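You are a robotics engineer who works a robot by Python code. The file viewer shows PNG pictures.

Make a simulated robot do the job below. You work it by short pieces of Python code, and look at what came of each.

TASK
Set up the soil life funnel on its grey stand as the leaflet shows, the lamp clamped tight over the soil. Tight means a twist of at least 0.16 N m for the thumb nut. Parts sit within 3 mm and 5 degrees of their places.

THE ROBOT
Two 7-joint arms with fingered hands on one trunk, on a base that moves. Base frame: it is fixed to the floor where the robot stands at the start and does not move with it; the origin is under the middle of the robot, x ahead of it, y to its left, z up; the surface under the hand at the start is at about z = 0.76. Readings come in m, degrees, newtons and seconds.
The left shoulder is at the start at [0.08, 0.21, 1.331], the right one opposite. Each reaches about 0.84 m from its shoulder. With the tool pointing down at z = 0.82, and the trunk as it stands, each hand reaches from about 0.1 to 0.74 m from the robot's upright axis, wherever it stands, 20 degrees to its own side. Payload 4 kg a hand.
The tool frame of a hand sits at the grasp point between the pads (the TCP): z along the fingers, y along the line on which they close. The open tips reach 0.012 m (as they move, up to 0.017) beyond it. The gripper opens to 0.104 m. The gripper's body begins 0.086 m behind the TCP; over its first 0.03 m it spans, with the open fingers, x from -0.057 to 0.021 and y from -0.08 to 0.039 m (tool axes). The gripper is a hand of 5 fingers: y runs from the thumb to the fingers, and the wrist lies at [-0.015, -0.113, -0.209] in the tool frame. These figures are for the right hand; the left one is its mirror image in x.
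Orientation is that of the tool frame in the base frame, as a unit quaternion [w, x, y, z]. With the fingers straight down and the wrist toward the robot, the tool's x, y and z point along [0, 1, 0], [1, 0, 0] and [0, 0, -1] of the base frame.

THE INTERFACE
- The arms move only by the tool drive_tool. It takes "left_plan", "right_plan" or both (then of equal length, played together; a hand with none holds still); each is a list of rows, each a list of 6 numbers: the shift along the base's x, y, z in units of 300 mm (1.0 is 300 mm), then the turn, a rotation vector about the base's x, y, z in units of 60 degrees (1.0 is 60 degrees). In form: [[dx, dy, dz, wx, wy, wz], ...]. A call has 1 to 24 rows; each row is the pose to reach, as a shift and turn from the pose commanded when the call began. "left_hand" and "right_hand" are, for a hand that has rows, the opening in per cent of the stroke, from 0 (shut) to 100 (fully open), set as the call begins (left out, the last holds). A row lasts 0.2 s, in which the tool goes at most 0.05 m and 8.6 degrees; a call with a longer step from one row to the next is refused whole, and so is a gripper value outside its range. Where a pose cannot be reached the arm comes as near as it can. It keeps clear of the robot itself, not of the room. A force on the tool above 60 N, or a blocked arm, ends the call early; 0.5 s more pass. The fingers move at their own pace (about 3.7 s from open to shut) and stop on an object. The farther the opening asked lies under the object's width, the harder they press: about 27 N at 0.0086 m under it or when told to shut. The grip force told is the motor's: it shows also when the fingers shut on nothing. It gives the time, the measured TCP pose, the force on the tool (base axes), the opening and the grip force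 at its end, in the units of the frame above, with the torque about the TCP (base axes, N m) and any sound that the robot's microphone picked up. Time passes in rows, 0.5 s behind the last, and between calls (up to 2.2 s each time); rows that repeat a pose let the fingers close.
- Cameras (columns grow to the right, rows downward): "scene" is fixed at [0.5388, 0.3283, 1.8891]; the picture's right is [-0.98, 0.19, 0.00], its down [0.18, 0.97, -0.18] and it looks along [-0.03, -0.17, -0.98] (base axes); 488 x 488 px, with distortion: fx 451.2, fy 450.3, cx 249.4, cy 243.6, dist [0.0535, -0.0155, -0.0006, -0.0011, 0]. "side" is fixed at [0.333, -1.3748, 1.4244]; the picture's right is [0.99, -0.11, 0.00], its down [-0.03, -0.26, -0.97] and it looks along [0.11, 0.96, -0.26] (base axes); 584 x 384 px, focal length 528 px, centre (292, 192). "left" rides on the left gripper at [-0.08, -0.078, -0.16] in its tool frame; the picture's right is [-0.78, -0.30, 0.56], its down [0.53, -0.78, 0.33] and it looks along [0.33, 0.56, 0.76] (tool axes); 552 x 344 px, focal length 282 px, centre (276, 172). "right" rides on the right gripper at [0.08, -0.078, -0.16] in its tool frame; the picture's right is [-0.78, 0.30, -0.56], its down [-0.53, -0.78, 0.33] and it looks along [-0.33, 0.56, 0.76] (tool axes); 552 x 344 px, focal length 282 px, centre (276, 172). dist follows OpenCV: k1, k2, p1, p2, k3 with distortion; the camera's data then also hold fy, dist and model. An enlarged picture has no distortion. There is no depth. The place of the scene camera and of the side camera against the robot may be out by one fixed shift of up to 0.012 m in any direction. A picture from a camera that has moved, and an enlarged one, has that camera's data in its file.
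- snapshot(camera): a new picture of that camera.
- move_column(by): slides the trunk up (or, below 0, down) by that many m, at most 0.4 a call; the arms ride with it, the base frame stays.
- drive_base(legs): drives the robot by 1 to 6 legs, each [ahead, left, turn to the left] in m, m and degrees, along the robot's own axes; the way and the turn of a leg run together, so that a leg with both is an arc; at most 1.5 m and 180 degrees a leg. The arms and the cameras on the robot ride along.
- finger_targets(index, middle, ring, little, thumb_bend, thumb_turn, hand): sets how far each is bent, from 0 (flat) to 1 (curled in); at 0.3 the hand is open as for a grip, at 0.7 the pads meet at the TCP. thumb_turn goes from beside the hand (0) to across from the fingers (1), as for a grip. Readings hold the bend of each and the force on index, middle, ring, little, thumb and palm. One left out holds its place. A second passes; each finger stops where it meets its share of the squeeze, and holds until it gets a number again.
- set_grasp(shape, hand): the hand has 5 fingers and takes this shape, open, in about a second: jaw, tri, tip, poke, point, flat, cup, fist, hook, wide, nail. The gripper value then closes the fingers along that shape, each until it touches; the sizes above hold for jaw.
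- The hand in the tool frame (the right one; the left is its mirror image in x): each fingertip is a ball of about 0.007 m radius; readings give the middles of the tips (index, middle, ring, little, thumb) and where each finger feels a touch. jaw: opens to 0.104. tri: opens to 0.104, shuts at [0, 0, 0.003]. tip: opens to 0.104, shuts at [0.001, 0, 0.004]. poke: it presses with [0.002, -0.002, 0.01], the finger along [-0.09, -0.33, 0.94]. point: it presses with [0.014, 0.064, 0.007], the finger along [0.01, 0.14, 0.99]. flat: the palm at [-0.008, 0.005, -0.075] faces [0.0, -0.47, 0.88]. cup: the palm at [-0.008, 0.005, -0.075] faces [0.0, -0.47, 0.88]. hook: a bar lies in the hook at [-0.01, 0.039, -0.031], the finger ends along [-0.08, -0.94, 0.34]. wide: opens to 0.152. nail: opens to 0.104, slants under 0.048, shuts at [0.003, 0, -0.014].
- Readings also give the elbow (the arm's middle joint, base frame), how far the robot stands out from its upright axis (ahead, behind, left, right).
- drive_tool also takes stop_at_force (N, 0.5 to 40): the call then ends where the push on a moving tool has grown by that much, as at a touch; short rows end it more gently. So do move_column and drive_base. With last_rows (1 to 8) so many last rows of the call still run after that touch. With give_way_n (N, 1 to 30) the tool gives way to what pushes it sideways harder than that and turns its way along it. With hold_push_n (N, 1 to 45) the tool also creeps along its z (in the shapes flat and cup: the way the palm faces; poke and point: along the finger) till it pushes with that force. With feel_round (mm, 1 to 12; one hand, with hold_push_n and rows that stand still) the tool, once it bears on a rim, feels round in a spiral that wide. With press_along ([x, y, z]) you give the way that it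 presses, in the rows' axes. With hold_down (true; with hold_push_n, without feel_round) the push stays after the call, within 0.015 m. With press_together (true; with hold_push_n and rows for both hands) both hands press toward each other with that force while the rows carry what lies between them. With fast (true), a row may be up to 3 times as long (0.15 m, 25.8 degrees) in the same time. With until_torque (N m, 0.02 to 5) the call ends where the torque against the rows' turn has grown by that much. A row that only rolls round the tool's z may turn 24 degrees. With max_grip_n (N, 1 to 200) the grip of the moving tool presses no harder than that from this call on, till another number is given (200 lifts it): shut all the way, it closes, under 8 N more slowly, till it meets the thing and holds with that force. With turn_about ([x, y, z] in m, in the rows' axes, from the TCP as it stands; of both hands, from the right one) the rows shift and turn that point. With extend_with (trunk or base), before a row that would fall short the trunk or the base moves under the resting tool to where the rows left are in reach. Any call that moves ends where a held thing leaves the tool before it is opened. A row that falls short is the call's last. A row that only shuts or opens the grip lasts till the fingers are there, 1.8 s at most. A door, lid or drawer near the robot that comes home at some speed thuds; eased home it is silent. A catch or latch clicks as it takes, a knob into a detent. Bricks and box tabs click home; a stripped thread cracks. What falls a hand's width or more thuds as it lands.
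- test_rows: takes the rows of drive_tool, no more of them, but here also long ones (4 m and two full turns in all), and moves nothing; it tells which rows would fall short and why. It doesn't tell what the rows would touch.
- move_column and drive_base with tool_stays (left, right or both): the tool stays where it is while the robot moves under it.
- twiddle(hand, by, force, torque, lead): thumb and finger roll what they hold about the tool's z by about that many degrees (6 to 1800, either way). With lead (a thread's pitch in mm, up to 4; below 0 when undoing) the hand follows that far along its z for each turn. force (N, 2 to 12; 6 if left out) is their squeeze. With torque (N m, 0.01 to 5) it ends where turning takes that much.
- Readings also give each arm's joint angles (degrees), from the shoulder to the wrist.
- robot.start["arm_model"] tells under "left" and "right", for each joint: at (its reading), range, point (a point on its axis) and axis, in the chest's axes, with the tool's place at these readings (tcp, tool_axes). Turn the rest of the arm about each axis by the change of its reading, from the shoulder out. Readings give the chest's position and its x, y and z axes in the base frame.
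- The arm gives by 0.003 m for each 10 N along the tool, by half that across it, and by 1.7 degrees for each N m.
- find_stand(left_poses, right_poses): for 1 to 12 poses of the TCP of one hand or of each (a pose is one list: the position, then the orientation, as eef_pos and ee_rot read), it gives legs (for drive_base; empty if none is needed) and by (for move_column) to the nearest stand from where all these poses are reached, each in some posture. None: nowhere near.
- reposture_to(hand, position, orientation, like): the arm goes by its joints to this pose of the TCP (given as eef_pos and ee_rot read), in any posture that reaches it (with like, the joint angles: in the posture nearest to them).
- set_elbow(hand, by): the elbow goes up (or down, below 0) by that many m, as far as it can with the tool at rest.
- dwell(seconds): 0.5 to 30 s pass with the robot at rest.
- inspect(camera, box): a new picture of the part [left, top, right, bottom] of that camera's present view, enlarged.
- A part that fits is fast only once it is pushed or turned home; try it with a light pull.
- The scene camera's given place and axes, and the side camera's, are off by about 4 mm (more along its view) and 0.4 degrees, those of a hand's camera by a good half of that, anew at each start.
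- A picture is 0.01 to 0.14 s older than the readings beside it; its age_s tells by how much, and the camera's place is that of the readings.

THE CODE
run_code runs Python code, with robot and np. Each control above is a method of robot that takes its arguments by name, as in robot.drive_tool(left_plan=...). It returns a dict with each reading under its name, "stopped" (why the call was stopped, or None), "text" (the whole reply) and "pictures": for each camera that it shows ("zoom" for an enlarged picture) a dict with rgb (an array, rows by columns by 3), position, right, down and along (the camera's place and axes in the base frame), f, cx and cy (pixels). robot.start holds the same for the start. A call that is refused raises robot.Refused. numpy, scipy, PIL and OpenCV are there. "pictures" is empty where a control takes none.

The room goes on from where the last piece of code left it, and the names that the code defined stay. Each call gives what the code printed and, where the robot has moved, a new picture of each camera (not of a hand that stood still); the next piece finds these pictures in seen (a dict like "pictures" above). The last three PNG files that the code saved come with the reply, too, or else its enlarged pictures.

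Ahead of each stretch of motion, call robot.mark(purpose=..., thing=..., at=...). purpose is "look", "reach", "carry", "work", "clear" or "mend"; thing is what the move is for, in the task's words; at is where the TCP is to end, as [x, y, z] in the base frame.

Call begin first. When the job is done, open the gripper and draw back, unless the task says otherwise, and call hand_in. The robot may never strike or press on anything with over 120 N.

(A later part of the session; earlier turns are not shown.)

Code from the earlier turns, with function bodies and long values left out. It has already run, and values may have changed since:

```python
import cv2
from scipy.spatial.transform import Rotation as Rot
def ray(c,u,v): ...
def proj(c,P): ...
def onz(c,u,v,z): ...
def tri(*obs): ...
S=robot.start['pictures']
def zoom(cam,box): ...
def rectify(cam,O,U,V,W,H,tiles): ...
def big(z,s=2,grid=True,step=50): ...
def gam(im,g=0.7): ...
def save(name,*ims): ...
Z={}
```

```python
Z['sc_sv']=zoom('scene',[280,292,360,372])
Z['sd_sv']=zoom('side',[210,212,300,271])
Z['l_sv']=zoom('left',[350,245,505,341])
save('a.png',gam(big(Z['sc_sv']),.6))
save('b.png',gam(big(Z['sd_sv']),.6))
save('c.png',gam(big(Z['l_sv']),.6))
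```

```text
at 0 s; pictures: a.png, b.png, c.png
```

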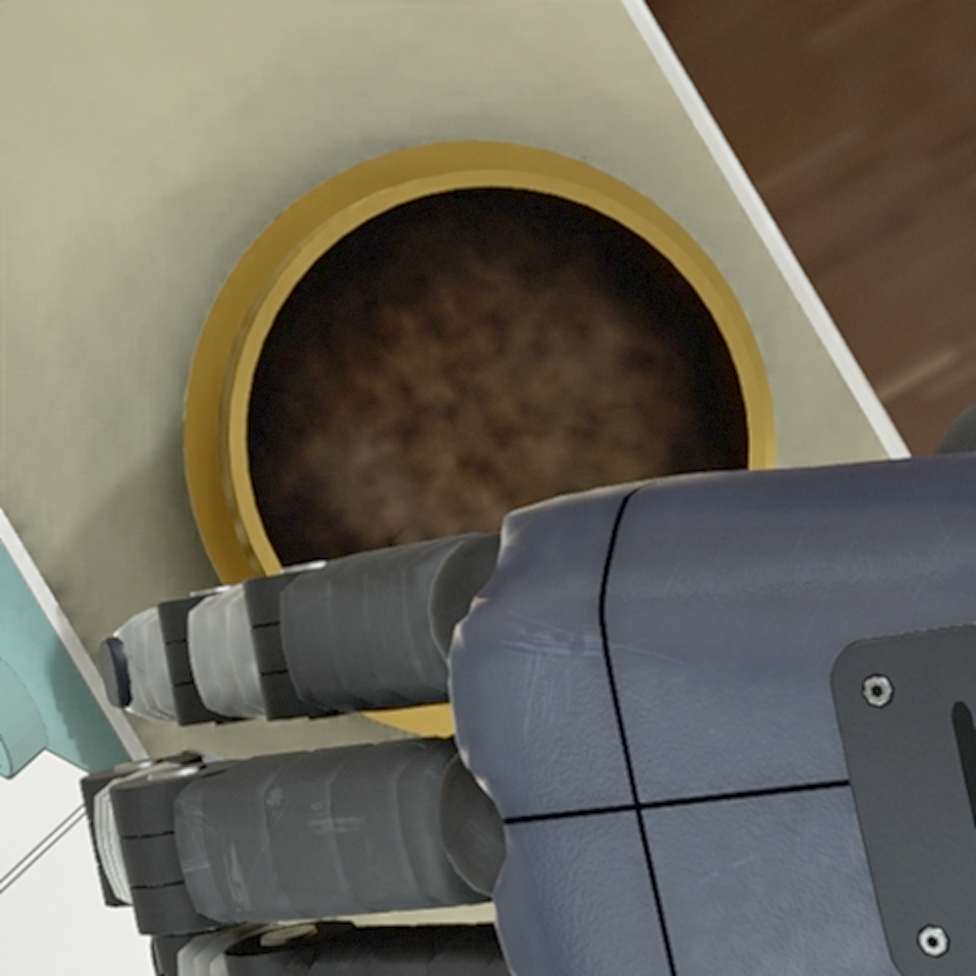

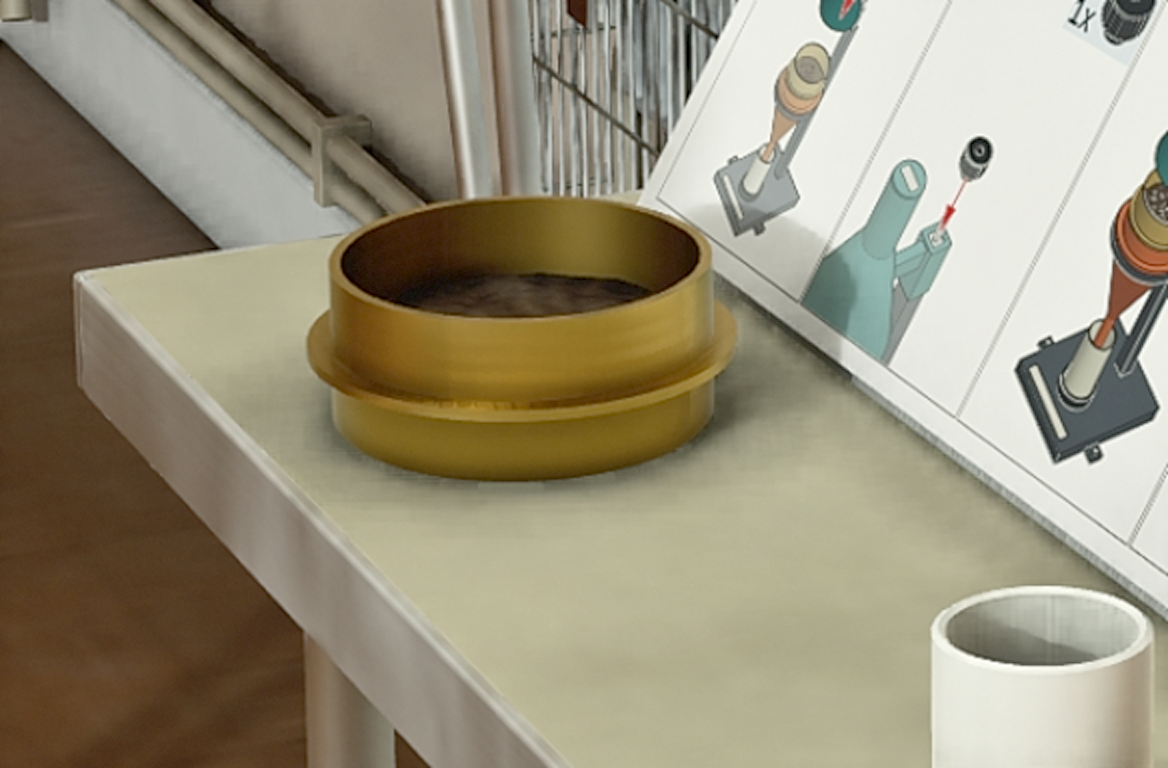

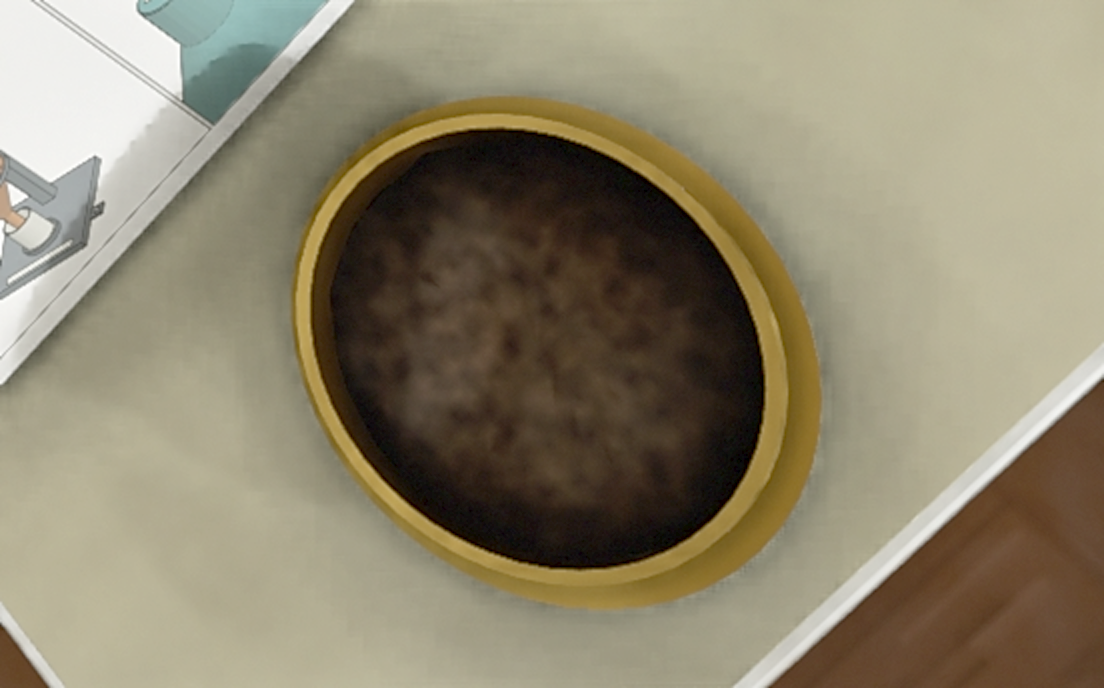

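```python
Z['l_st']=zoom('left',[380,0,552,107])
Z['sc_hand']=zoom('scene',[160,0,320,160])
Z['sd_hand']=zoom('side',[170,30,410,188])
save('a.png',gam(big(Z['l_st']),.6))
save('b.png',gam(big(Z['sc_hand']),.6))
save('c.png',gam(big(Z['sd_hand']),.6))
```

```text
at 0 s; pictures: a.png, b.png, c.png
```

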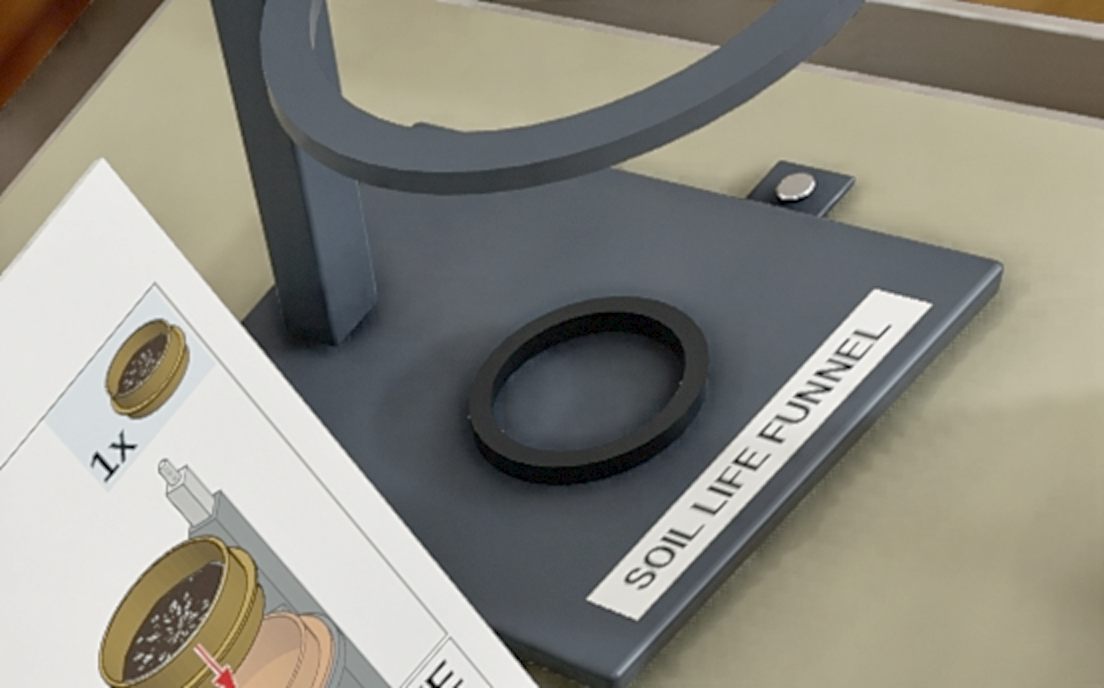

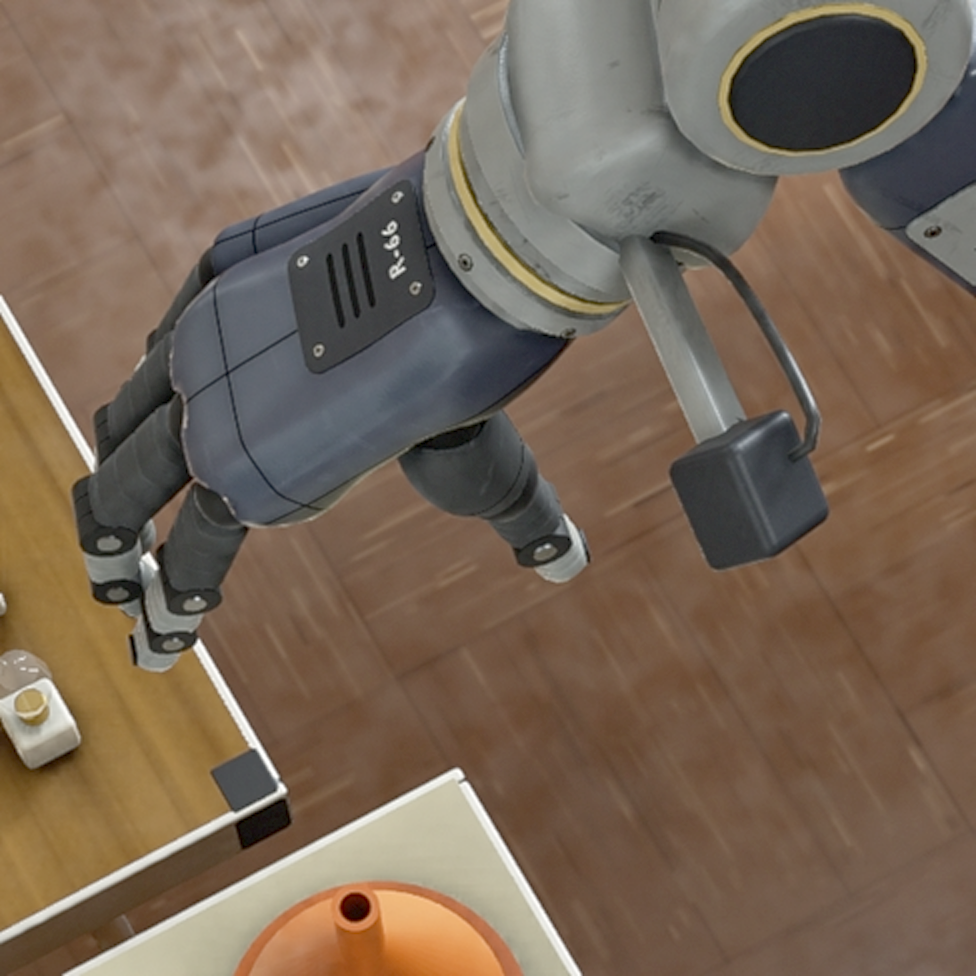

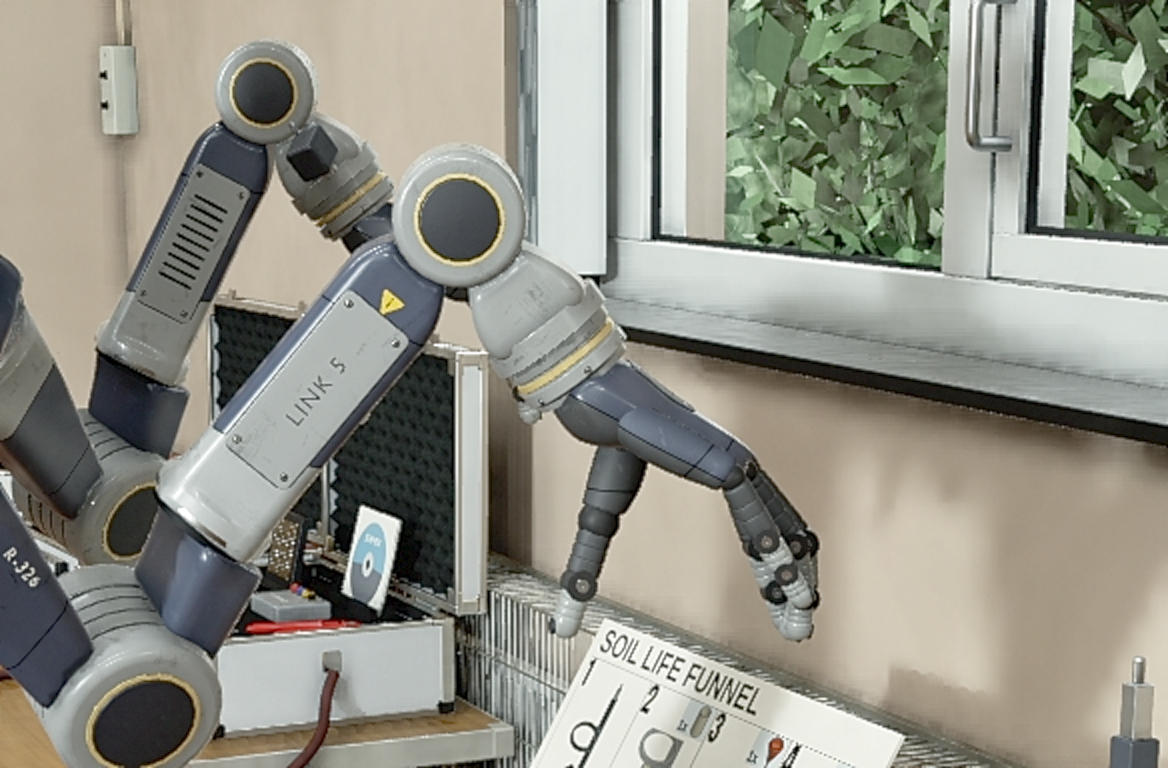

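```python
from scipy.optimize import least_squares
def q2R(q): return Rot.from_quat([q[1],q[2],q[3],q[0]]).as_matrix()
def R2q(R):
    q=Rot.from_matrix(R).as_quat(); return [float(q[3]),float(q[0]),float(q[1]),float(q[2])]
for k in Z: Z[k]['cam']={'sc':'scene','sd':'side','r':'right','l':'left'}[k.split('_')[0]]
for k in S: S[k]['cam']=k
CAMS=['scene','side','right','left']
CAL={c:np.zeros(6) for c in CAMS}
def corr(c,cal=None):
    d=(cal or CAL)[c['cam']]
    R=np.stack([c['right'],c['down'],c['along']],1)
    u,_,vt=np.linalg.svd(R);R=u@vt
    R2=R@Rot.from_rotvec(d[3:]).as_matrix()
    o=dict(c);o['position']=np.array(c['position'])+R@d[:3];o['right'],o['down'],o['along']=R2.T
    return o
PTS={
'labA':[('sc_st',856,566),('sd_st',167,380),('r_st',306,523),('l_st',636,620)],
'labB':[('sc_st',805,593),('sd_st',220,370),('r_st',322,476),('l_st',586,599)],
'labC':[('sc_st',609,232),('sd_st',472,547),('r_st',707,577),('l_st',875,289)],
'labD':[('sd_st',417,560),('r_st',698,621),('l_st',932,305)],
'boltR':[('sc_st',421,219),('sd_st',703,592),('r_st',807,496),('l_st',796,185)],
'ftip':[('sc_cf',362,130),('sd_cf',632,82),('r_cf',967,289)],
'nut':[('sc_lamp',121,192),('sd_st',901,117),('r_all',390,93)],
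'cup':[('sc_cf',713,708),('sd_cf',375,259),('r_cf',201,345)],
'sock':[('sc_lamp',428,298),('sd_st',612,24)],
'stud':[('sc_top',183,355),('sd_top',809,63)],
'sieve':[('sd_sv',521,257),('l_sv',539,346),('sc_sv',498,444)],
'leafTR':[('sc_st',547,792),('sd_top',238,248),('l_st',103,160)],
'lamptop':[('sc_lamp',543,676),('sd_top',381,597)],
'foot':[('sd_st',396,257),('r_st',154,149)],
}
names=list(PTS)
P0={n:tri(*[(Z[k],u/2,v/2) for k,u,v in PTS[n]]) for n in names}
for n in names: print(n,P0[n])
def ba_res(x):
    cal={c:x[6*i:6*i+6] for i,c in enumerate(CAMS)}
    P=x[24:].reshape(-1,3);r=[]
    cc={k:corr(Z[k],cal) for k in Z}
    for n,p in zip(names,P):
        for k,u,v in PTS[n]:
            r+=list((proj(cc[k],p)*2-[u,v])/1.5)
    for c in CAMS:
        s=(0.008,np.radians(.4)) if c in('scene','side') else (0.002,np.radians(.22))
        r+=list(cal[c][:3]/s[0])+list(cal[c][3:]/s[1])
    return np.array(r)
x0=np.r_[np.zeros(24),np.concatenate([P0[n][0] for n in names])]
s=least_squares(ba_res,x0,loss='soft_l1',x_scale=0.001)
CAL={c:s.x[6*i:6*i+6] for i,c in enumerate(CAMS)}
PP=dict(zip(names,s.x[24:].reshape(-1,3)))
for c in CAMS: print(c,CAL[c][:3],np.degrees(CAL[c][3:]))
for n in names: print(n,PP[n],[np.round(proj(corr(Z[k]),PP[n])*2-[u,v],1).tolist() for k,u,v in PTS[n]])
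```

```text
labA (array([0.6524, 0.0872, 0.7799]), [0.0043, 0.0041, 0.0025, 0.0073])
labB (array([0.6677, 0.0921, 0.7799]), [0.0043, 0.004, 0.0027, 0.0073])
labC (array([ 0.7061, -0.0213,  0.7796]), [0.0054, 0.004, 0.0021, 0.0081])
labD (array([ 0.692 , -0.024 ,  0.7775]), [0.0041, 0.0043, 0.006])
boltR (array([ 0.7596, -0.0371,  0.7717]), [0.0059, 0.0045, 0.0015, 0.0086])
ftip (array([ 0.5372, -0.0645,  0.9258]), [0.0027, 0.0022, 0.0017])
nut (array([0.901 , 0.2407, 0.7856]), [0.0009, 0.0029, 0.0021])
cup (array([0.4844, 0.0456, 0.8355]), [0.0029, 0.0019, 0.0013])
sock (array([0.8264, 0.2808, 0.8038]), [0.0018, 0.0018])
stud (array([0.8212, 0.0776, 1.101 ]), [0.0014, 0.0014])
sieve (array([0.3772, 0.3671, 0.8144]), [0.0033, 0.0025, 0.001])
leafTR (array([0.6996, 0.1784, 1.0287]), [0.0035, 0.005, 0.0064])
lamptop (array([0.7947, 0.3707, 0.873 ]), [0.0019, 0.0019])
foot (array([0.7405, 0.188 , 0.7717]), [0.0014, 0.0014])
scene [-0.0007 -0.0022  0.0098] [-0.2982 -0.1535 -0.1697]
side [0.0011 0.0026 0.0005] [-0.2125 -0.0689 -0.0491]
right [-0.0002  0.0001  0.0011] [-0.0351 -0.0774 -0.1207]
left [-0.0012  0.0002 -0.0015] [0.6314 0.1361 0.0594]
labA [0.6548 0.0856 0.7742] [[-0.3, 0.4], [0.1, 0.2], [-0.4, -1.4], [2.3, 0.2]]
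labB [0.6701 0.0906 0.7743] [[-0.5, 0.1], [0.8, -0.2], [-1.0, -0.4], [2.2, 0.6]]
labC [ 0.7083 -0.0232  0.7747] [[0.2, -0.4], [0.5, -0.2], [-0.6, 1.1], [-0.6, -0.3]]
labD [ 0.6931 -0.0283  0.7743] [[-0.4, 0.3], [-0.3, 0.0], [-0.3, -0.8]]
boltR [ 0.762  -0.0391  0.7673] [[0.4, 0.2], [-0.4, 0.1], [1.4, 0.4], [-1.0, -0.4]]
ftip [ 0.539  -0.0645  0.9172] [[0.2, -0.4], [-0.2, 0.2], [-0.2, -0.5]]
nut [0.9039 0.2433 0.7767] [[-0.0, 0.1], [-0.3, 0.1], [0.8, -0.3]]
cup [0.4857 0.0464 0.8259] [[0.3, 1.2], [-0.2, -0.4], [1.0, 0.4]]
sock [0.8284 0.2832 0.7937] [[-0.0, -0.0], [-0.0, 0.0]]
stud [0.8225 0.0792 1.093 ] [[-0.1, -0.0], [-0.2, 0.1]]
sieve [0.3792 0.3671 0.8043] [[-0.1, 0.2], [-1.3, 0.2], [0.1, -0.9]]
leafTR [0.7018 0.1763 1.0244] [[0.1, 0.0], [0.4, -0.3], [0.2, 0.2]]
lamptop [0.7962 0.3727 0.863 ] [[-0.3, -0.0], [-0.5, 0.1]]
foot [0.7421 0.1903 0.7621] [[0.6, -0.3], [-0.4, 0.6]]
at 0 s; pictures: none, as the robot has not moved
```

```python
def C(k): return corr(Z[k])
def rad(k,ctr,pts):
    return [round(float(np.linalg.norm(onz(C(k),u/2,v/2,ctr[2])[:2]-ctr[:2])),4) for u,v in pts]
def fitcirc(obs,x0,fix={}):
    idx=[i for i in range(4) if i not in fix]
    def full(x):
        p=np.zeros(4);p[idx]=x
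        for i in fix:p[i]=fix[i]
        return p
    def res(x):
        p=full(x);r=[]
        a=np.linspace(0,2*np.pi,1441)
        ring=np.c_[p[0]+p[3]*np.cos(a),p[1]+p[3]*np.sin(a),np.full_like(a,p[2])]
        for k,pts in obs.items():
            q=proj(C(k),ring)*2
            for u,v in pts:
                r.append(cv2.pointPolygonTest(q.astype(np.float32),(float(u),float(v)),True))
        return np.array(r)
    s=least_squares(res,np.array(x0,float)[idx],diff_step=None,jac='3-point',x_scale=1e-3)
    return full(s.x),np.round(np.abs(s.fun).max(),1)
print('ring outer top',fitcirc({'sc_st':[(111,340),(410,49),(693,320),(400,609),(196,137),(608,122)],'sd_top':[(188,625),(748,640),(470,548),(480,716)],'r_all':[(570,168),(780,350),(456,260),(660,452)]},[.735,.05,.94,.07]))
print('ring inner top',fitcirc({'sc_st':[(159,340),(410,97),(645,320),(400,563)],'sd_top':[(236,625),(699,636),(470,561),(480,698)],'r_all':[(489,265),(660,428)]},[.735,.05,.94,.056]))
print('seat outer top',fitcirc({'sc_st':[(441,485),(555,371)],'sd_st':[(371,390),(622,394),(497,341),(497,442)],'r_st':[(457,385),(657,410),(545,312),(570,485)],'l_st':[(470,405),(708,355),(620,296),(560,467)]},[.735,.05,.784,.032]))
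print('seat inner top',fitcirc({'sc_st':[(463,485),(555,391)],'sd_st':[(395,388),(599,392),(497,350),(497,431)],'r_st':[(477,385),(641,410),(545,327),(570,468)],'l_st':[(491,402),(686,358),(615,311),(560,450)]},[.735,.05,.784,.026]))
print('cup outer top',fitcirc({'sc_cf':[(601,710),(826,705),(713,600),(713,817)],'sd_cf':[(284,259),(466,260),(375,225),(375,294)],'r_cf':[(44,370),(355,320),(230,218),(170,472)]},[.4857,.046,.826,.024]))
print('flange top',fitcirc({'sc_cf':[(125,350),(679,345),(400,83),(400,614)],'sd_cf':[(376,577),(878,580),(627,685)],'r_cf':[(510,390),(1060,340),(810,99),(770,638)]},[.539,-.0645,.78,.063]))
print('spout top',fitcirc({'sc_cf':[(319,130),(406,130),(362,88),(362,172)],'sd_cf':[(596,82),(668,83),(632,69),(632,95)],'r_cf':[(921,290),(1013,290),(967,243),(967,336)]},[.539,-.0645,.917,.009]))
print('sieve top',fitcirc({'sc_sv':[(229,440),(765,440),(490,169)],'sd_sv':[(329,262),(712,252),(521,196),(521,322)],'l_sv':[(296,305),(787,385),(505,113),(580,586)]},[.379,.367,.804,.05]))
print('sieve inner',fitcirc({'sc_sv':[(247,440),(748,440),(490,187)],'sd_sv':[(340,262),(700,252),(521,199),(521,317)],'l_sv':[(312,305),(766,385),(505,128),(580,569)]},[.379,.367,.804,.048]))
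print('sieve flange',fitcirc({'sc_sv':[(184,440),(776,440),(480,140)],'sd_sv':[(306,345),(738,335),(521,414)],'l_sv':[(821,400),(510,96),(610,609)]},[.379,.367,.78,.056]))
print('lamp top',fitcirc({'sc_lamp':[(454,680),(633,672),(543,584),(543,768)],'sd_top':[(316,598),(446,600),(381,616)]},[.796,.3727,.863,.02]))
print('lamp base',fitcirc({'sc_lamp':[(403,640),(888,630),(650,387),(640,886)],'sd_st':[(232,30),(450,101),(300,78)]},[.796,.3727,.76,.06]))
print('nut top',fitcirc({'sc_lamp':[(62,195),(180,190),(121,132),(121,253)],'sd_st':[(954,119),(901,99),(901,137)],'r_all':[(362,88),(417,100)]},[.904,.243,.777,.015]))
def zat(k,u,v,xy,r=0):
    o,d=ray(C(k),u/2,v/2);h=np.linalg.norm(d[:2]);D=(np.array(xy)-o[:2])@d[:2]/h-r
    P=o+d*D/h
    return round(P[2],4),round(float(np.cross(np.r_[d[:2]/h,0],np.r_[np.array(xy)-o[:2],0])[2]),4)
f=PP['ftip'][:2]
print('funnel: spout base',zat('sd_cf',594,228,f),zat('sd_cf',666,232,f),'cone base',zat('sd_cf',411,518,f),zat('sd_cf',843,525,f),'collar',zat('sd_cf',411,655,f),zat('sd_cf',840,660,f),'bottom',zat('sd_cf',627,750,f,.054),'flange bottom',zat('sd_cf',627,703,f,.063))
print('cup bottom',zat('sd_cf',375,514,PP['cup'][:2],.024))
print('sieve bottom',zat('sd_sv',521,480,PP['sieve'][:2],.051),zat('sd_sv',333,410,PP['sieve'][:2]),zat('sd_sv',714,400,PP['sieve'][:2]),'fl bottom',zat('sd_sv',521,422,PP['sieve'][:2],.057))
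p=PP['stud'][:2]
print('post top',zat('sd_top',797,254,p),'peg top',zat('sd_top',805,125,p),'stud',zat('sd_top',793,90,p),zat('sd_top',824,90,p))
n=PP['nut'][:2]
print('nut knurl bottom',zat('sd_st',901,170,n,.015),'boss bottom',zat('sd_st',901,181,n,.008),zat('sd_st',926,172,n))
for nm,k,u,v,z in [('table FR','sc_all',755,-6,.76),('table BR','r_all',794,247,.76),('table FL','sd_sv',76,273,.76),('base FL','sc_st',911,615,.774),('base FR','sc_st',652,141,.774),('base BL','sc_st',298,944,.774)]:
    print(nm,onz(C(k),u/2,v/2,z))
print([onz(C('sc_lamp'),u/2,v/2,PP['sock'][2]) for u,v in[(359,280),(449,226),(497,317),(407,373),(388,287),(441,256),(469,309),(417,340)]])
```

```text
ring outer top (array([0.7321, 0.048 , 0.9579, 0.0688]), np.float64(2.3))
ring inner top (array([0.7322, 0.0485, 0.9581, 0.0572]), np.float64(2.6))
seat outer top (array([0.7326, 0.0483, 0.7839, 0.0318]), np.float64(1.4))
seat inner top (array([0.7327, 0.0482, 0.7843, 0.0259]), np.float64(1.1))
cup outer top (array([0.4861, 0.0462, 0.826 , 0.0247]), np.float64(4.4))
flange top (array([ 0.5392, -0.0643,  0.7831,  0.0647]), np.float64(1.8))
spout top (array([ 0.539 , -0.0646,  0.9172,  0.009 ]), np.float64(1.4))
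sieve top (array([0.3802, 0.3678, 0.8045, 0.0515]), np.float64(7.1))
sieve inner (array([0.3802, 0.3679, 0.8047, 0.0481]), np.float64(7.7))
sieve flange (array([0.3801, 0.3675, 0.782 , 0.0576]), np.float64(10.8))
lamp top (array([0.7959, 0.3727, 0.8633, 0.0199]), np.float64(0.4))
lamp base (array([0.7959, 0.3724, 0.7599, 0.0596]), np.float64(0.4))
nut top (array([0.9041, 0.2434, 0.7764, 0.0147]), np.float64(1.5))
funnel: spout base (np.float64(0.8776), -0.0091) (np.float64(0.8769), 0.0091) cone base (np.float64(0.7975), -0.0555) (np.float64(0.798), 0.0556) collar (np.float64(0.7588), -0.0554) (np.float64(0.76), 0.0557) bottom (np.float64(0.7599), 0.0009) flange bottom (np.float64(0.7774), 0.0008)
cup bottom (np.float64(0.7609), 0.0)
sieve bottom (np.float64(0.7604), -0.0013) (np.float64(0.7628), -0.0513) (np.float64(0.7625), 0.0512) fl bottom (np.float64(0.7789), -0.0009)
post top (np.float64(1.0438), -0.0002) peg top (np.float64(1.0771), -0.0001) stud (np.float64(1.0859), -0.0035) (np.float64(1.0863), 0.0041)
nut knurl bottom (np.float64(0.7661), 0.001) boss bottom (np.float64(0.7601), 0.0012) (np.float64(0.7604), 0.0081)
table FR [ 0.4819 -0.1773  0.76  ]
table BR [1.0339 0.0017 0.76  ]
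table FL [0.2556 0.4923 0.76  ]
base FL [0.6417 0.1022 0.774 ]
base FR [ 0.6924 -0.0477  0.774 ]
base BL [0.8235 0.1623 0.774 ]
[array([0.8443, 0.2759, 0.7937]), array([0.8211, 0.2672, 0.7937]), array([0.8127, 0.2908, 0.7937]), array([0.8359, 0.2999, 0.7937]), array([0.8376, 0.2789, 0.7937]), array([0.824 , 0.2739, 0.7937]), array([0.8191, 0.2876, 0.7937]), array([0.8324, 0.2926, 0.7937])]
at 0 s; pictures: none, as the robot has not moved
```

```python
Z['sd_under']=zoom('side',[190,230,424,384])
Z['sc_base']=zoom('scene',[230,110,488,368])
Z['sd_wall']=zoom('side',[280,80,584,280])
save('a.png',gam(big(Z['sd_under']),.45))
save('b.png',gam(big(Z['sc_base']),.55))
save('c.png',gam(big(Z['sd_wall']),.7))
```

```text
at 0 s; pictures: a.png, b.png, c.png
```

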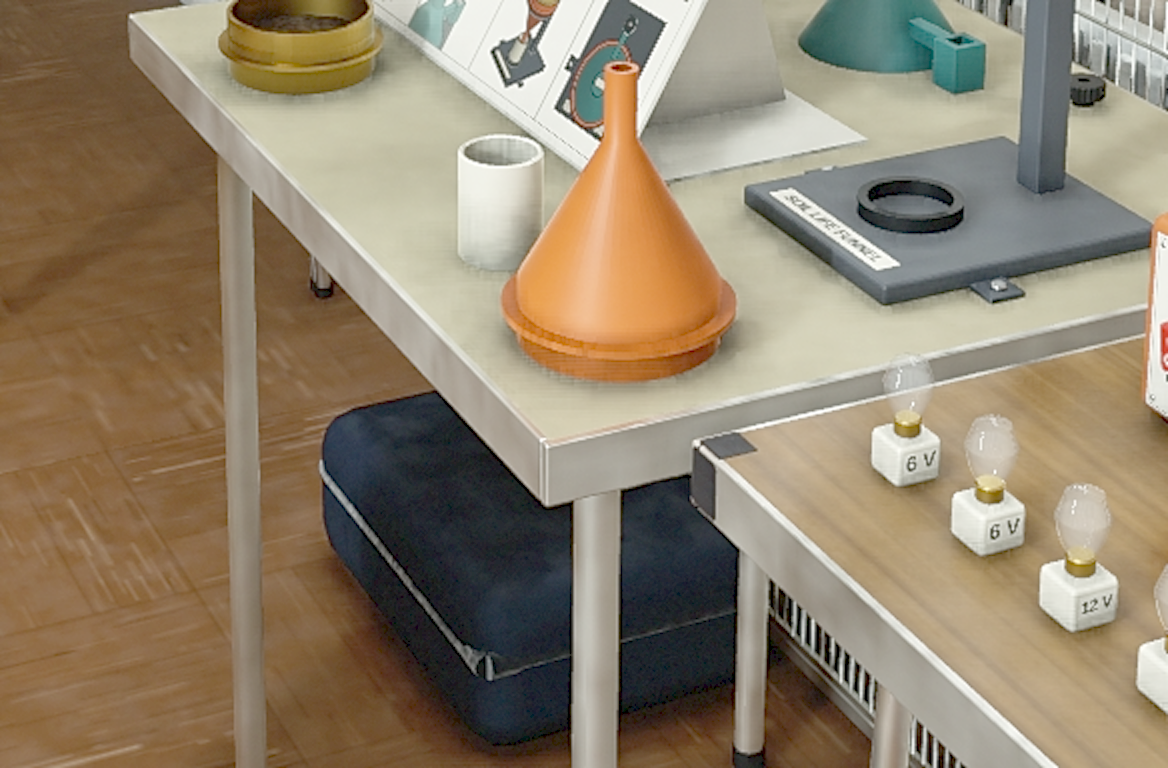

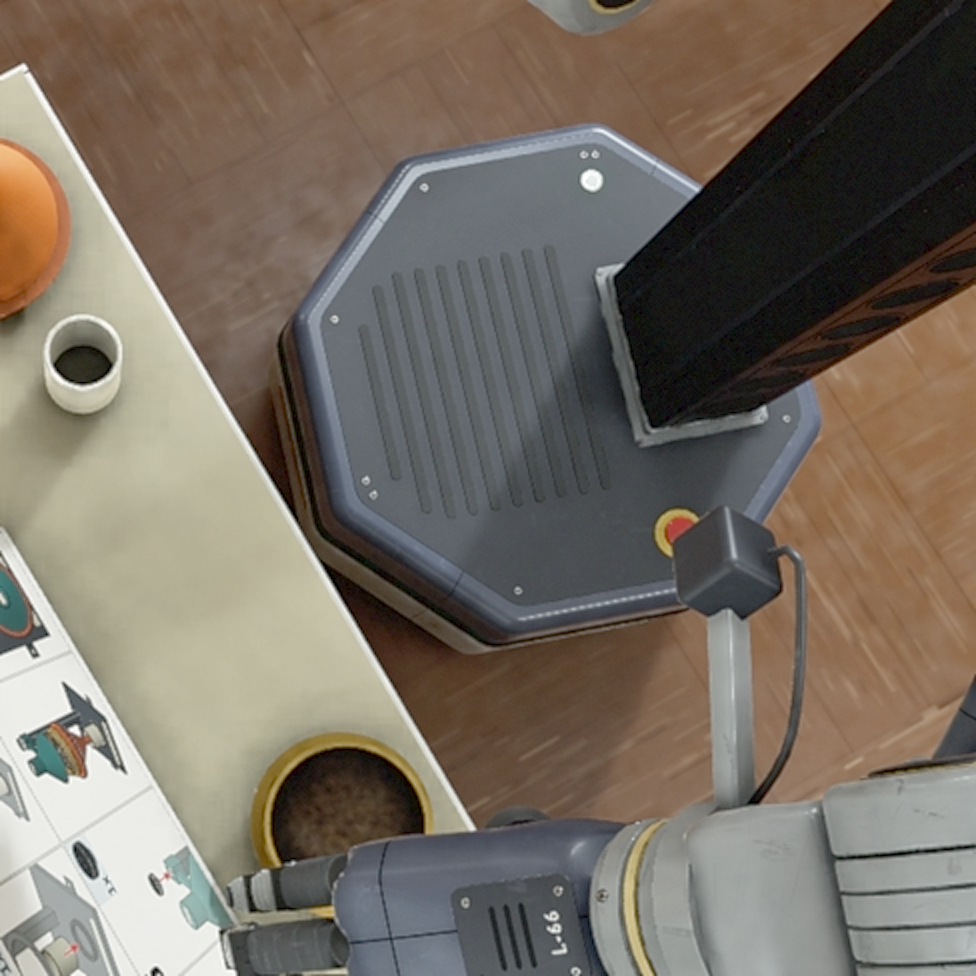

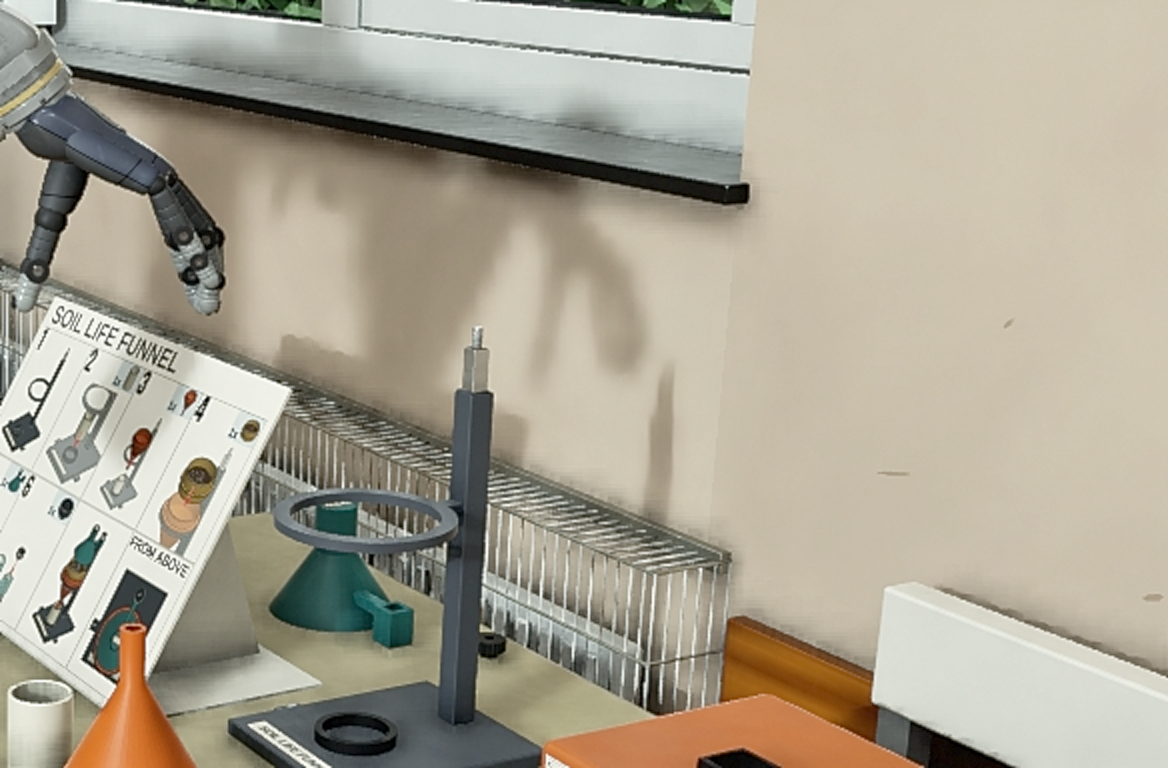

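```python
save('a.png',gam(big(S['scene']),.5))
save('b.png',gam(big(S['side']),.5))
save('c.png',gam(big(S['right']),.5))
```

```text
at 0 s; pictures: a.png, b.png, c.png
```

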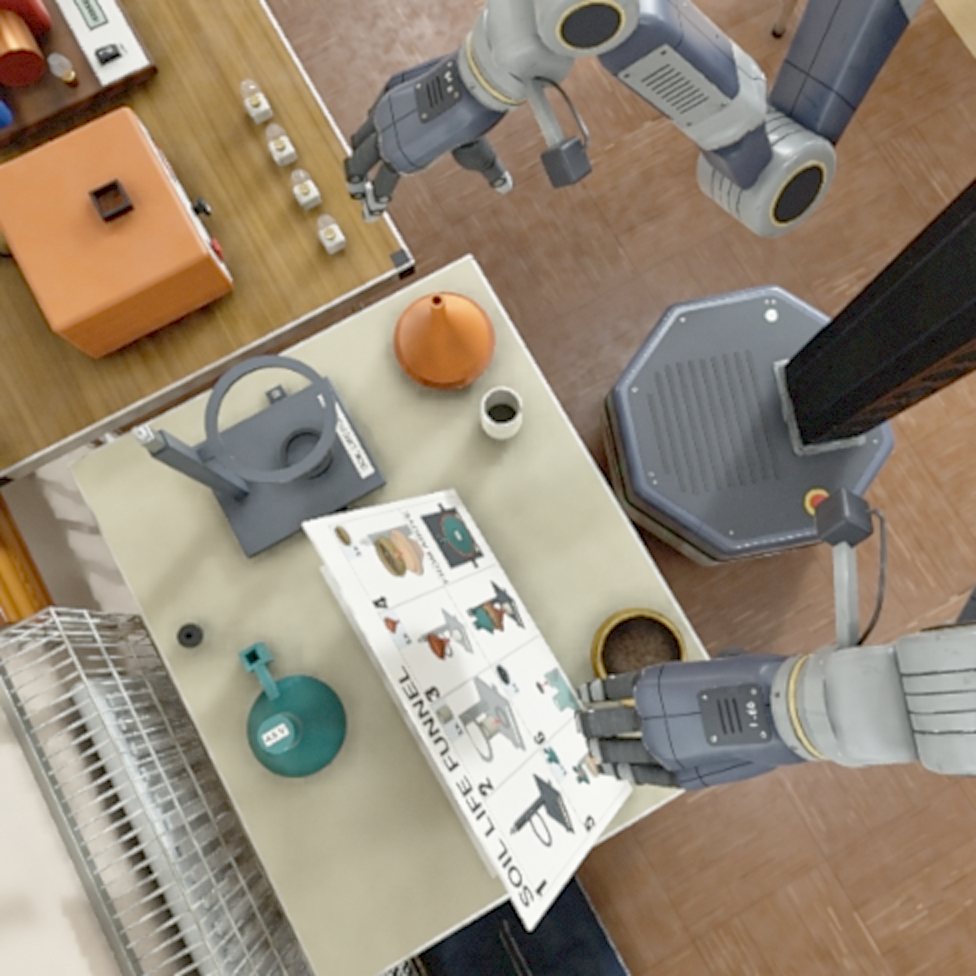

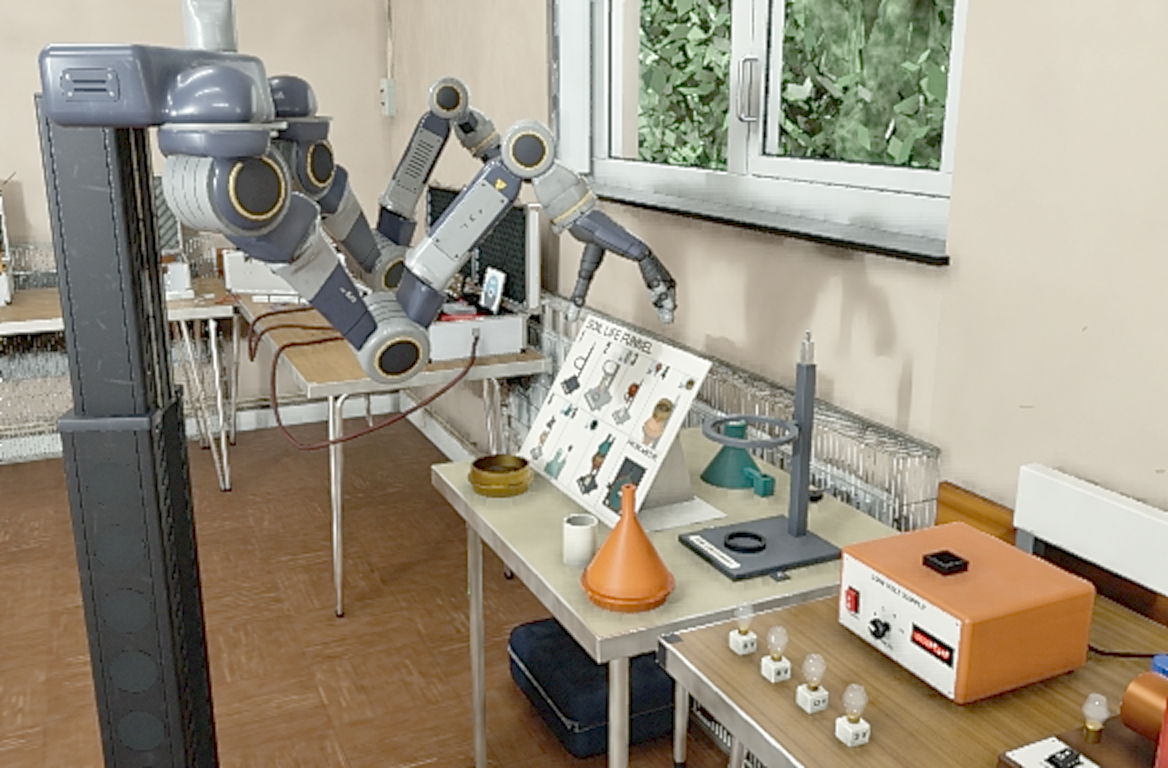

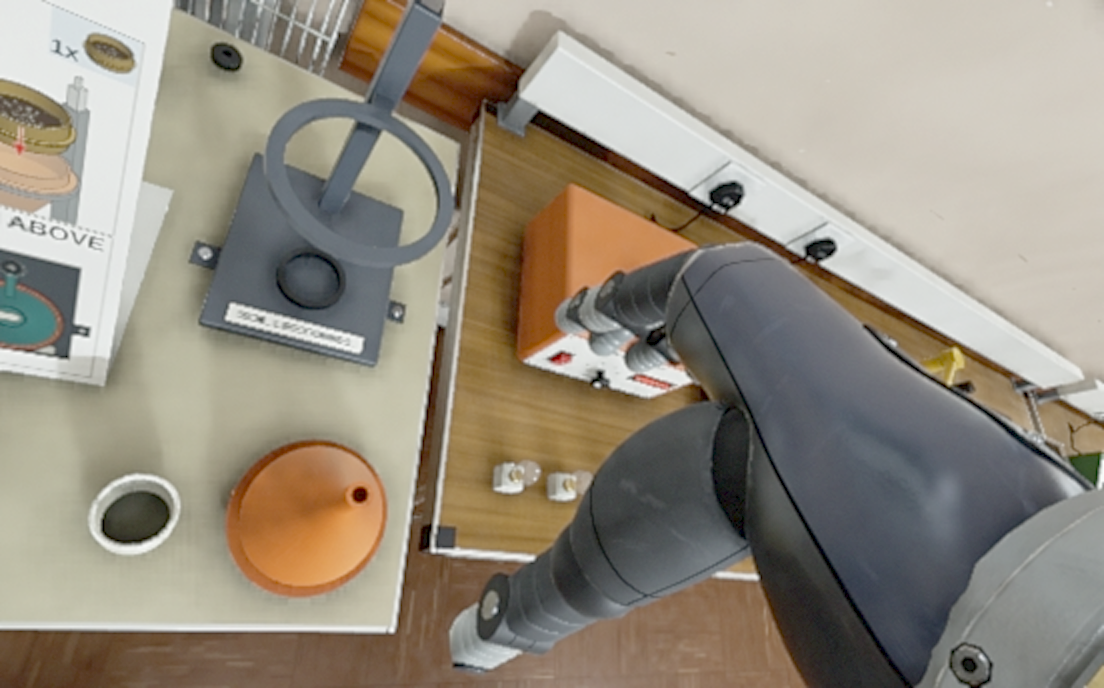

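```python
TH=np.radians(18.5); AX=np.array([0.7324,0.0482,0])
RT=Rot.from_rotvec([0,0,TH]).as_matrix()
def T(u,v,z): return AX+RT@np.array([u,v,z],float)
def iT(P): return (np.asarray(P)-AX)@RT
sc,sd=corr(S['scene']),corr(S['side'])
print('cage',iT(tri((sc,26,304),(C('sd_wall'),325,286))[0]), tri((sc,26,304),(C('sd_wall'),325,286))[1])
print('leafTL',iT(tri((sc,265,465),(sd,294,154))[0]),'BR',iT(onz(C('r_all'),90,331,.76)),'BL',iT(onz(sc,316.5,395,.76)))
print('psu',iT(tri((sc,104,131),(sd,421,274.5))[0]))
print('bulb',iT(tri((sc,163,108),(sd,372,302))[0]))
print('case',iT(onz(C('sd_under'),250,373,0)),iT(onz(sc,290,440,.2)))
for u,v,z in [(236,200,None),(597,520,None)]:
    for zz in(.72,.68,.64): print('leg',iT(onz(C('sd_under'),u/2,v/2,zz)))
print('base',[onz(C('sc_base'),u/2,v/2,.28) for u,v in[(285,325),(325,535),(505,640),(820,430),(600,124)]])
AM=robot.start['arm_model']
def rv(a,t): return Rot.from_rotvec(np.asarray(a,float)/np.linalg.norm(a)*np.radians(t)).as_matrix()
def rodr(a,t):
    K=np.array([[0,-a[2],a[1]],[a[2],0,-a[0]],[-a[1],a[0],0]]);return np.eye(3)+np.sin(t)*K+(1-np.cos(t))*K@K
MM={}
for h in AM:
    m=AM[h]; ax=np.array(m['axis']);ax/=np.linalg.norm(ax,axis=1)[:,None]
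    ta=np.array(m['tool_axes']).T;u_,_,vt_=np.linalg.svd(ta)
    MM[h]=dict(at=np.array(m['at']),rng=np.array(m['range']),pt=np.array(m['point']),ax=ax,tcp=np.array(m['tcp']),ta=u_@vt_)
def fk(h,q,chest):
    m=MM[h];R=chest[1].copy();t=chest[0].copy();pts=[];axs=[]
    for i in range(7):
        pts.append(R@m['pt'][i]+t);axs.append(R@m['ax'][i])
        Ri=rodr(m['ax'][i],np.radians(q[i]-m['at'][i]))
        t=t+R@(m['pt'][i]-Ri@m['pt'][i]);R=R@Ri
    return R@m['tcp']+t,R@m['ta'],np.array(pts),np.array(axs)
def chest_of(r): return (np.array(r['chest position']),np.array(r['chest axes']).T)
r0=robot.start
for h in AM:
    p,R,pts,axs=fk(h,r0[h+'_joint angles'],chest_of(r0));print(h,p,r0[h+'_eef_pos'],pts[3],r0[h+'_elbow'],np.linalg.norm(pts[3]-pts[1]),np.linalg.norm(pts[5]-pts[3]),(pts[5]-p)@R,axs[6]@R)
    def dl(p,a,x): return np.linalg.norm(np.cross(x-p,a))
    print(dl(pts[2],axs[2],pts[1]),dl(pts[2],axs[2],pts[3]),dl(pts[4],axs[4],pts[3]),dl(pts[4],axs[4],pts[5]),dl(pts[6],axs[6],pts[5]))
```

```text
Traceback (most recent call last):
  File "code13", line 7, in <module>
    print('cage',iT(tri((sc,26,304),(C('sd_wall'),325,286))[0]), tri((sc,26,304),(C('sd_wall'),325,286))[1])
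                                     ~^^^^^^^^^^^
  File "code10", line 2, in C
    def C(k): return corr(Z[k])
                     ~~~~^^^^^^
  File "code9", line 11, in corr
    d=(cal or CAL)[c['cam']]
                   ~^^^^^^^
KeyError: 'cam'
at 0 s; pictures: none, as the robot has not moved
```

```python
for k in Z: Z[k]['cam']={'sc':'scene','sd':'side','r':'right','l':'left'}[k.split('_')[0]]
def zoom(cam,box):
    z=robot.inspect(camera=cam,box=[int(b) for b in box])['pictures']['zoom'];z['cam']=cam;return z
print('cage',iT(tri((sc,26,304),(C('sd_wall'),325,286))[0]), tri((sc,26,304),(C('sd_wall'),325,286))[1])
print('leafTL',iT(tri((sc,265,465),(sd,294,154))[0]),'BR',iT(onz(C('r_all'),90,331,.76)),'BL',iT(onz(sc,316.5,395,.76)))
print('psu',iT(tri((sc,104,131),(sd,421,274.5))[0]))
print('bulb',iT(tri((sc,163,108),(sd,372,302))[0]))
print('case',iT(onz(C('sd_under'),250,373,0)),iT(onz(sc,290,440,.2)))
for u,v,z in [(236,200,None),(597,520,None)]:
    for zz in(.72,.68,.64): print('leg',iT(onz(C('sd_under'),u/2,v/2,zz)))
print('base',[onz(C('sc_base'),u/2,v/2,.28) for u,v in[(285,325),(325,535),(505,640),(820,430),(600,124)]])
AM=robot.start['arm_model']
def rv(a,t): return Rot.from_rotvec(np.asarray(a,float)/np.linalg.norm(a)*np.radians(t)).as_matrix()
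def rodr(a,t):
    K=np.array([[0,-a[2],a[1]],[a[2],0,-a[0]],[-a[1],a[0],0]]);return np.eye(3)+np.sin(t)*K+(1-np.cos(t))*K@K
MM={}
for h in AM:
    m=AM[h]; ax=np.array(m['axis']);ax/=np.linalg.norm(ax,axis=1)[:,None]
    ta=np.array(m['tool_axes']).T;u_,_,vt_=np.linalg.svd(ta)
    MM[h]=dict(at=np.array(m['at']),rng=np.array(m['range']),pt=np.array(m['point']),ax=ax,tcp=np.array(m['tcp']),ta=u_@vt_)
def fk(h,q,chest):
    m=MM[h];R=chest[1].copy();t=chest[0].copy();pts=[];axs=[]
    for i in range(7):
        pts.append(R@m['pt'][i]+t);axs.append(R@m['ax'][i])
        Ri=rodr(m['ax'][i],np.radians(q[i]-m['at'][i]))
        t=t+R@(m['pt'][i]-Ri@m['pt'][i]);R=R@Ri
    return R@m['tcp']+t,R@m['ta'],np.array(pts),np.array(axs)
def chest_of(r): return (np.array(r['chest position']),np.array(r['chest axes']).T)
r0=robot.start
for h in AM:
    p,R,pts,axs=fk(h,r0[h+'_joint angles'],chest_of(r0));print(h,p,r0[h+'_eef_pos'],pts[3],r0[h+'_elbow'],np.linalg.norm(pts[3]-pts[1]),np.linalg.norm(pts[5]-pts[3]),(pts[5]-p)@R,axs[6]@R)
    def dl(p,a,x): return np.linalg.norm(np.cross(x-p,a))
    print(dl(pts[2],axs[2],pts[1]),dl(pts[2],axs[2],pts[3]),dl(pts[4],axs[4],pts[3]),dl(pts[4],axs[4],pts[5]),dl(pts[6],axs[6],pts[5]))
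```

```text
cage [0.3207 0.0425 0.8516] [0.0001, 0.0001]
leafTL [-0.002   0.5475  1.0368] BR [-0.1359  0.1259  0.76  ] BL [-0.1512  0.5463  0.76  ]
psu [-0.0119 -0.2363  0.8665]
bulb [-0.1626 -0.2438  0.8252]
case [0.0198 0.6343 0.    ] [-0.0218  0.7412  0.2   ]
leg [-0.3217  0.3039  0.72  ]
leg [-0.2927  0.391   0.68  ]
leg [-0.2638  0.478   0.64  ]
leg [-0.2863 -0.1544  0.72  ]
leg [-0.2553 -0.0934  0.68  ]
leg [-0.2244 -0.0325  0.64  ]
base [array([ 0.261 , -0.0884,  0.28  ]), array([0.2657, 0.1198, 0.28  ]), array([0.1208, 0.248 , 0.28  ]), array([-0.2203,  0.1072,  0.28  ]), array([-0.0864, -0.2322,  0.28  ])]
left [0.4224 0.3761 1.2137] [0.4264, 0.3769, 1.2113] [0.1828 0.4299 1.1527] [0.1833, 0.4274, 1.1546] 0.3007090537323873 0.30071372714889155 [ 0.015  -0.1134 -0.2093] [ 0.     -0.6018 -0.7987]
1.786134529236793e-05 0.01998857969908482 0.02003793374204609 4.886549702608526e-05 8.09638957232042e-05
right [ 0.5208 -0.0638  1.1541] [0.5235, -0.0627, 1.1524] [ 0.2261 -0.0456  1.1253] [0.2266, -0.046, 1.1243] 0.30065860262439936 0.30061936985593246 [-0.015  -0.1135 -0.2092] [0.     0.6019 0.7986]
3.226796736657923e-05 0.019938244503096846 0.019989850857443113 0.00011311516636706122 2.561937252523424e-05
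at 0 s; pictures: none, as the robot has not moved
```

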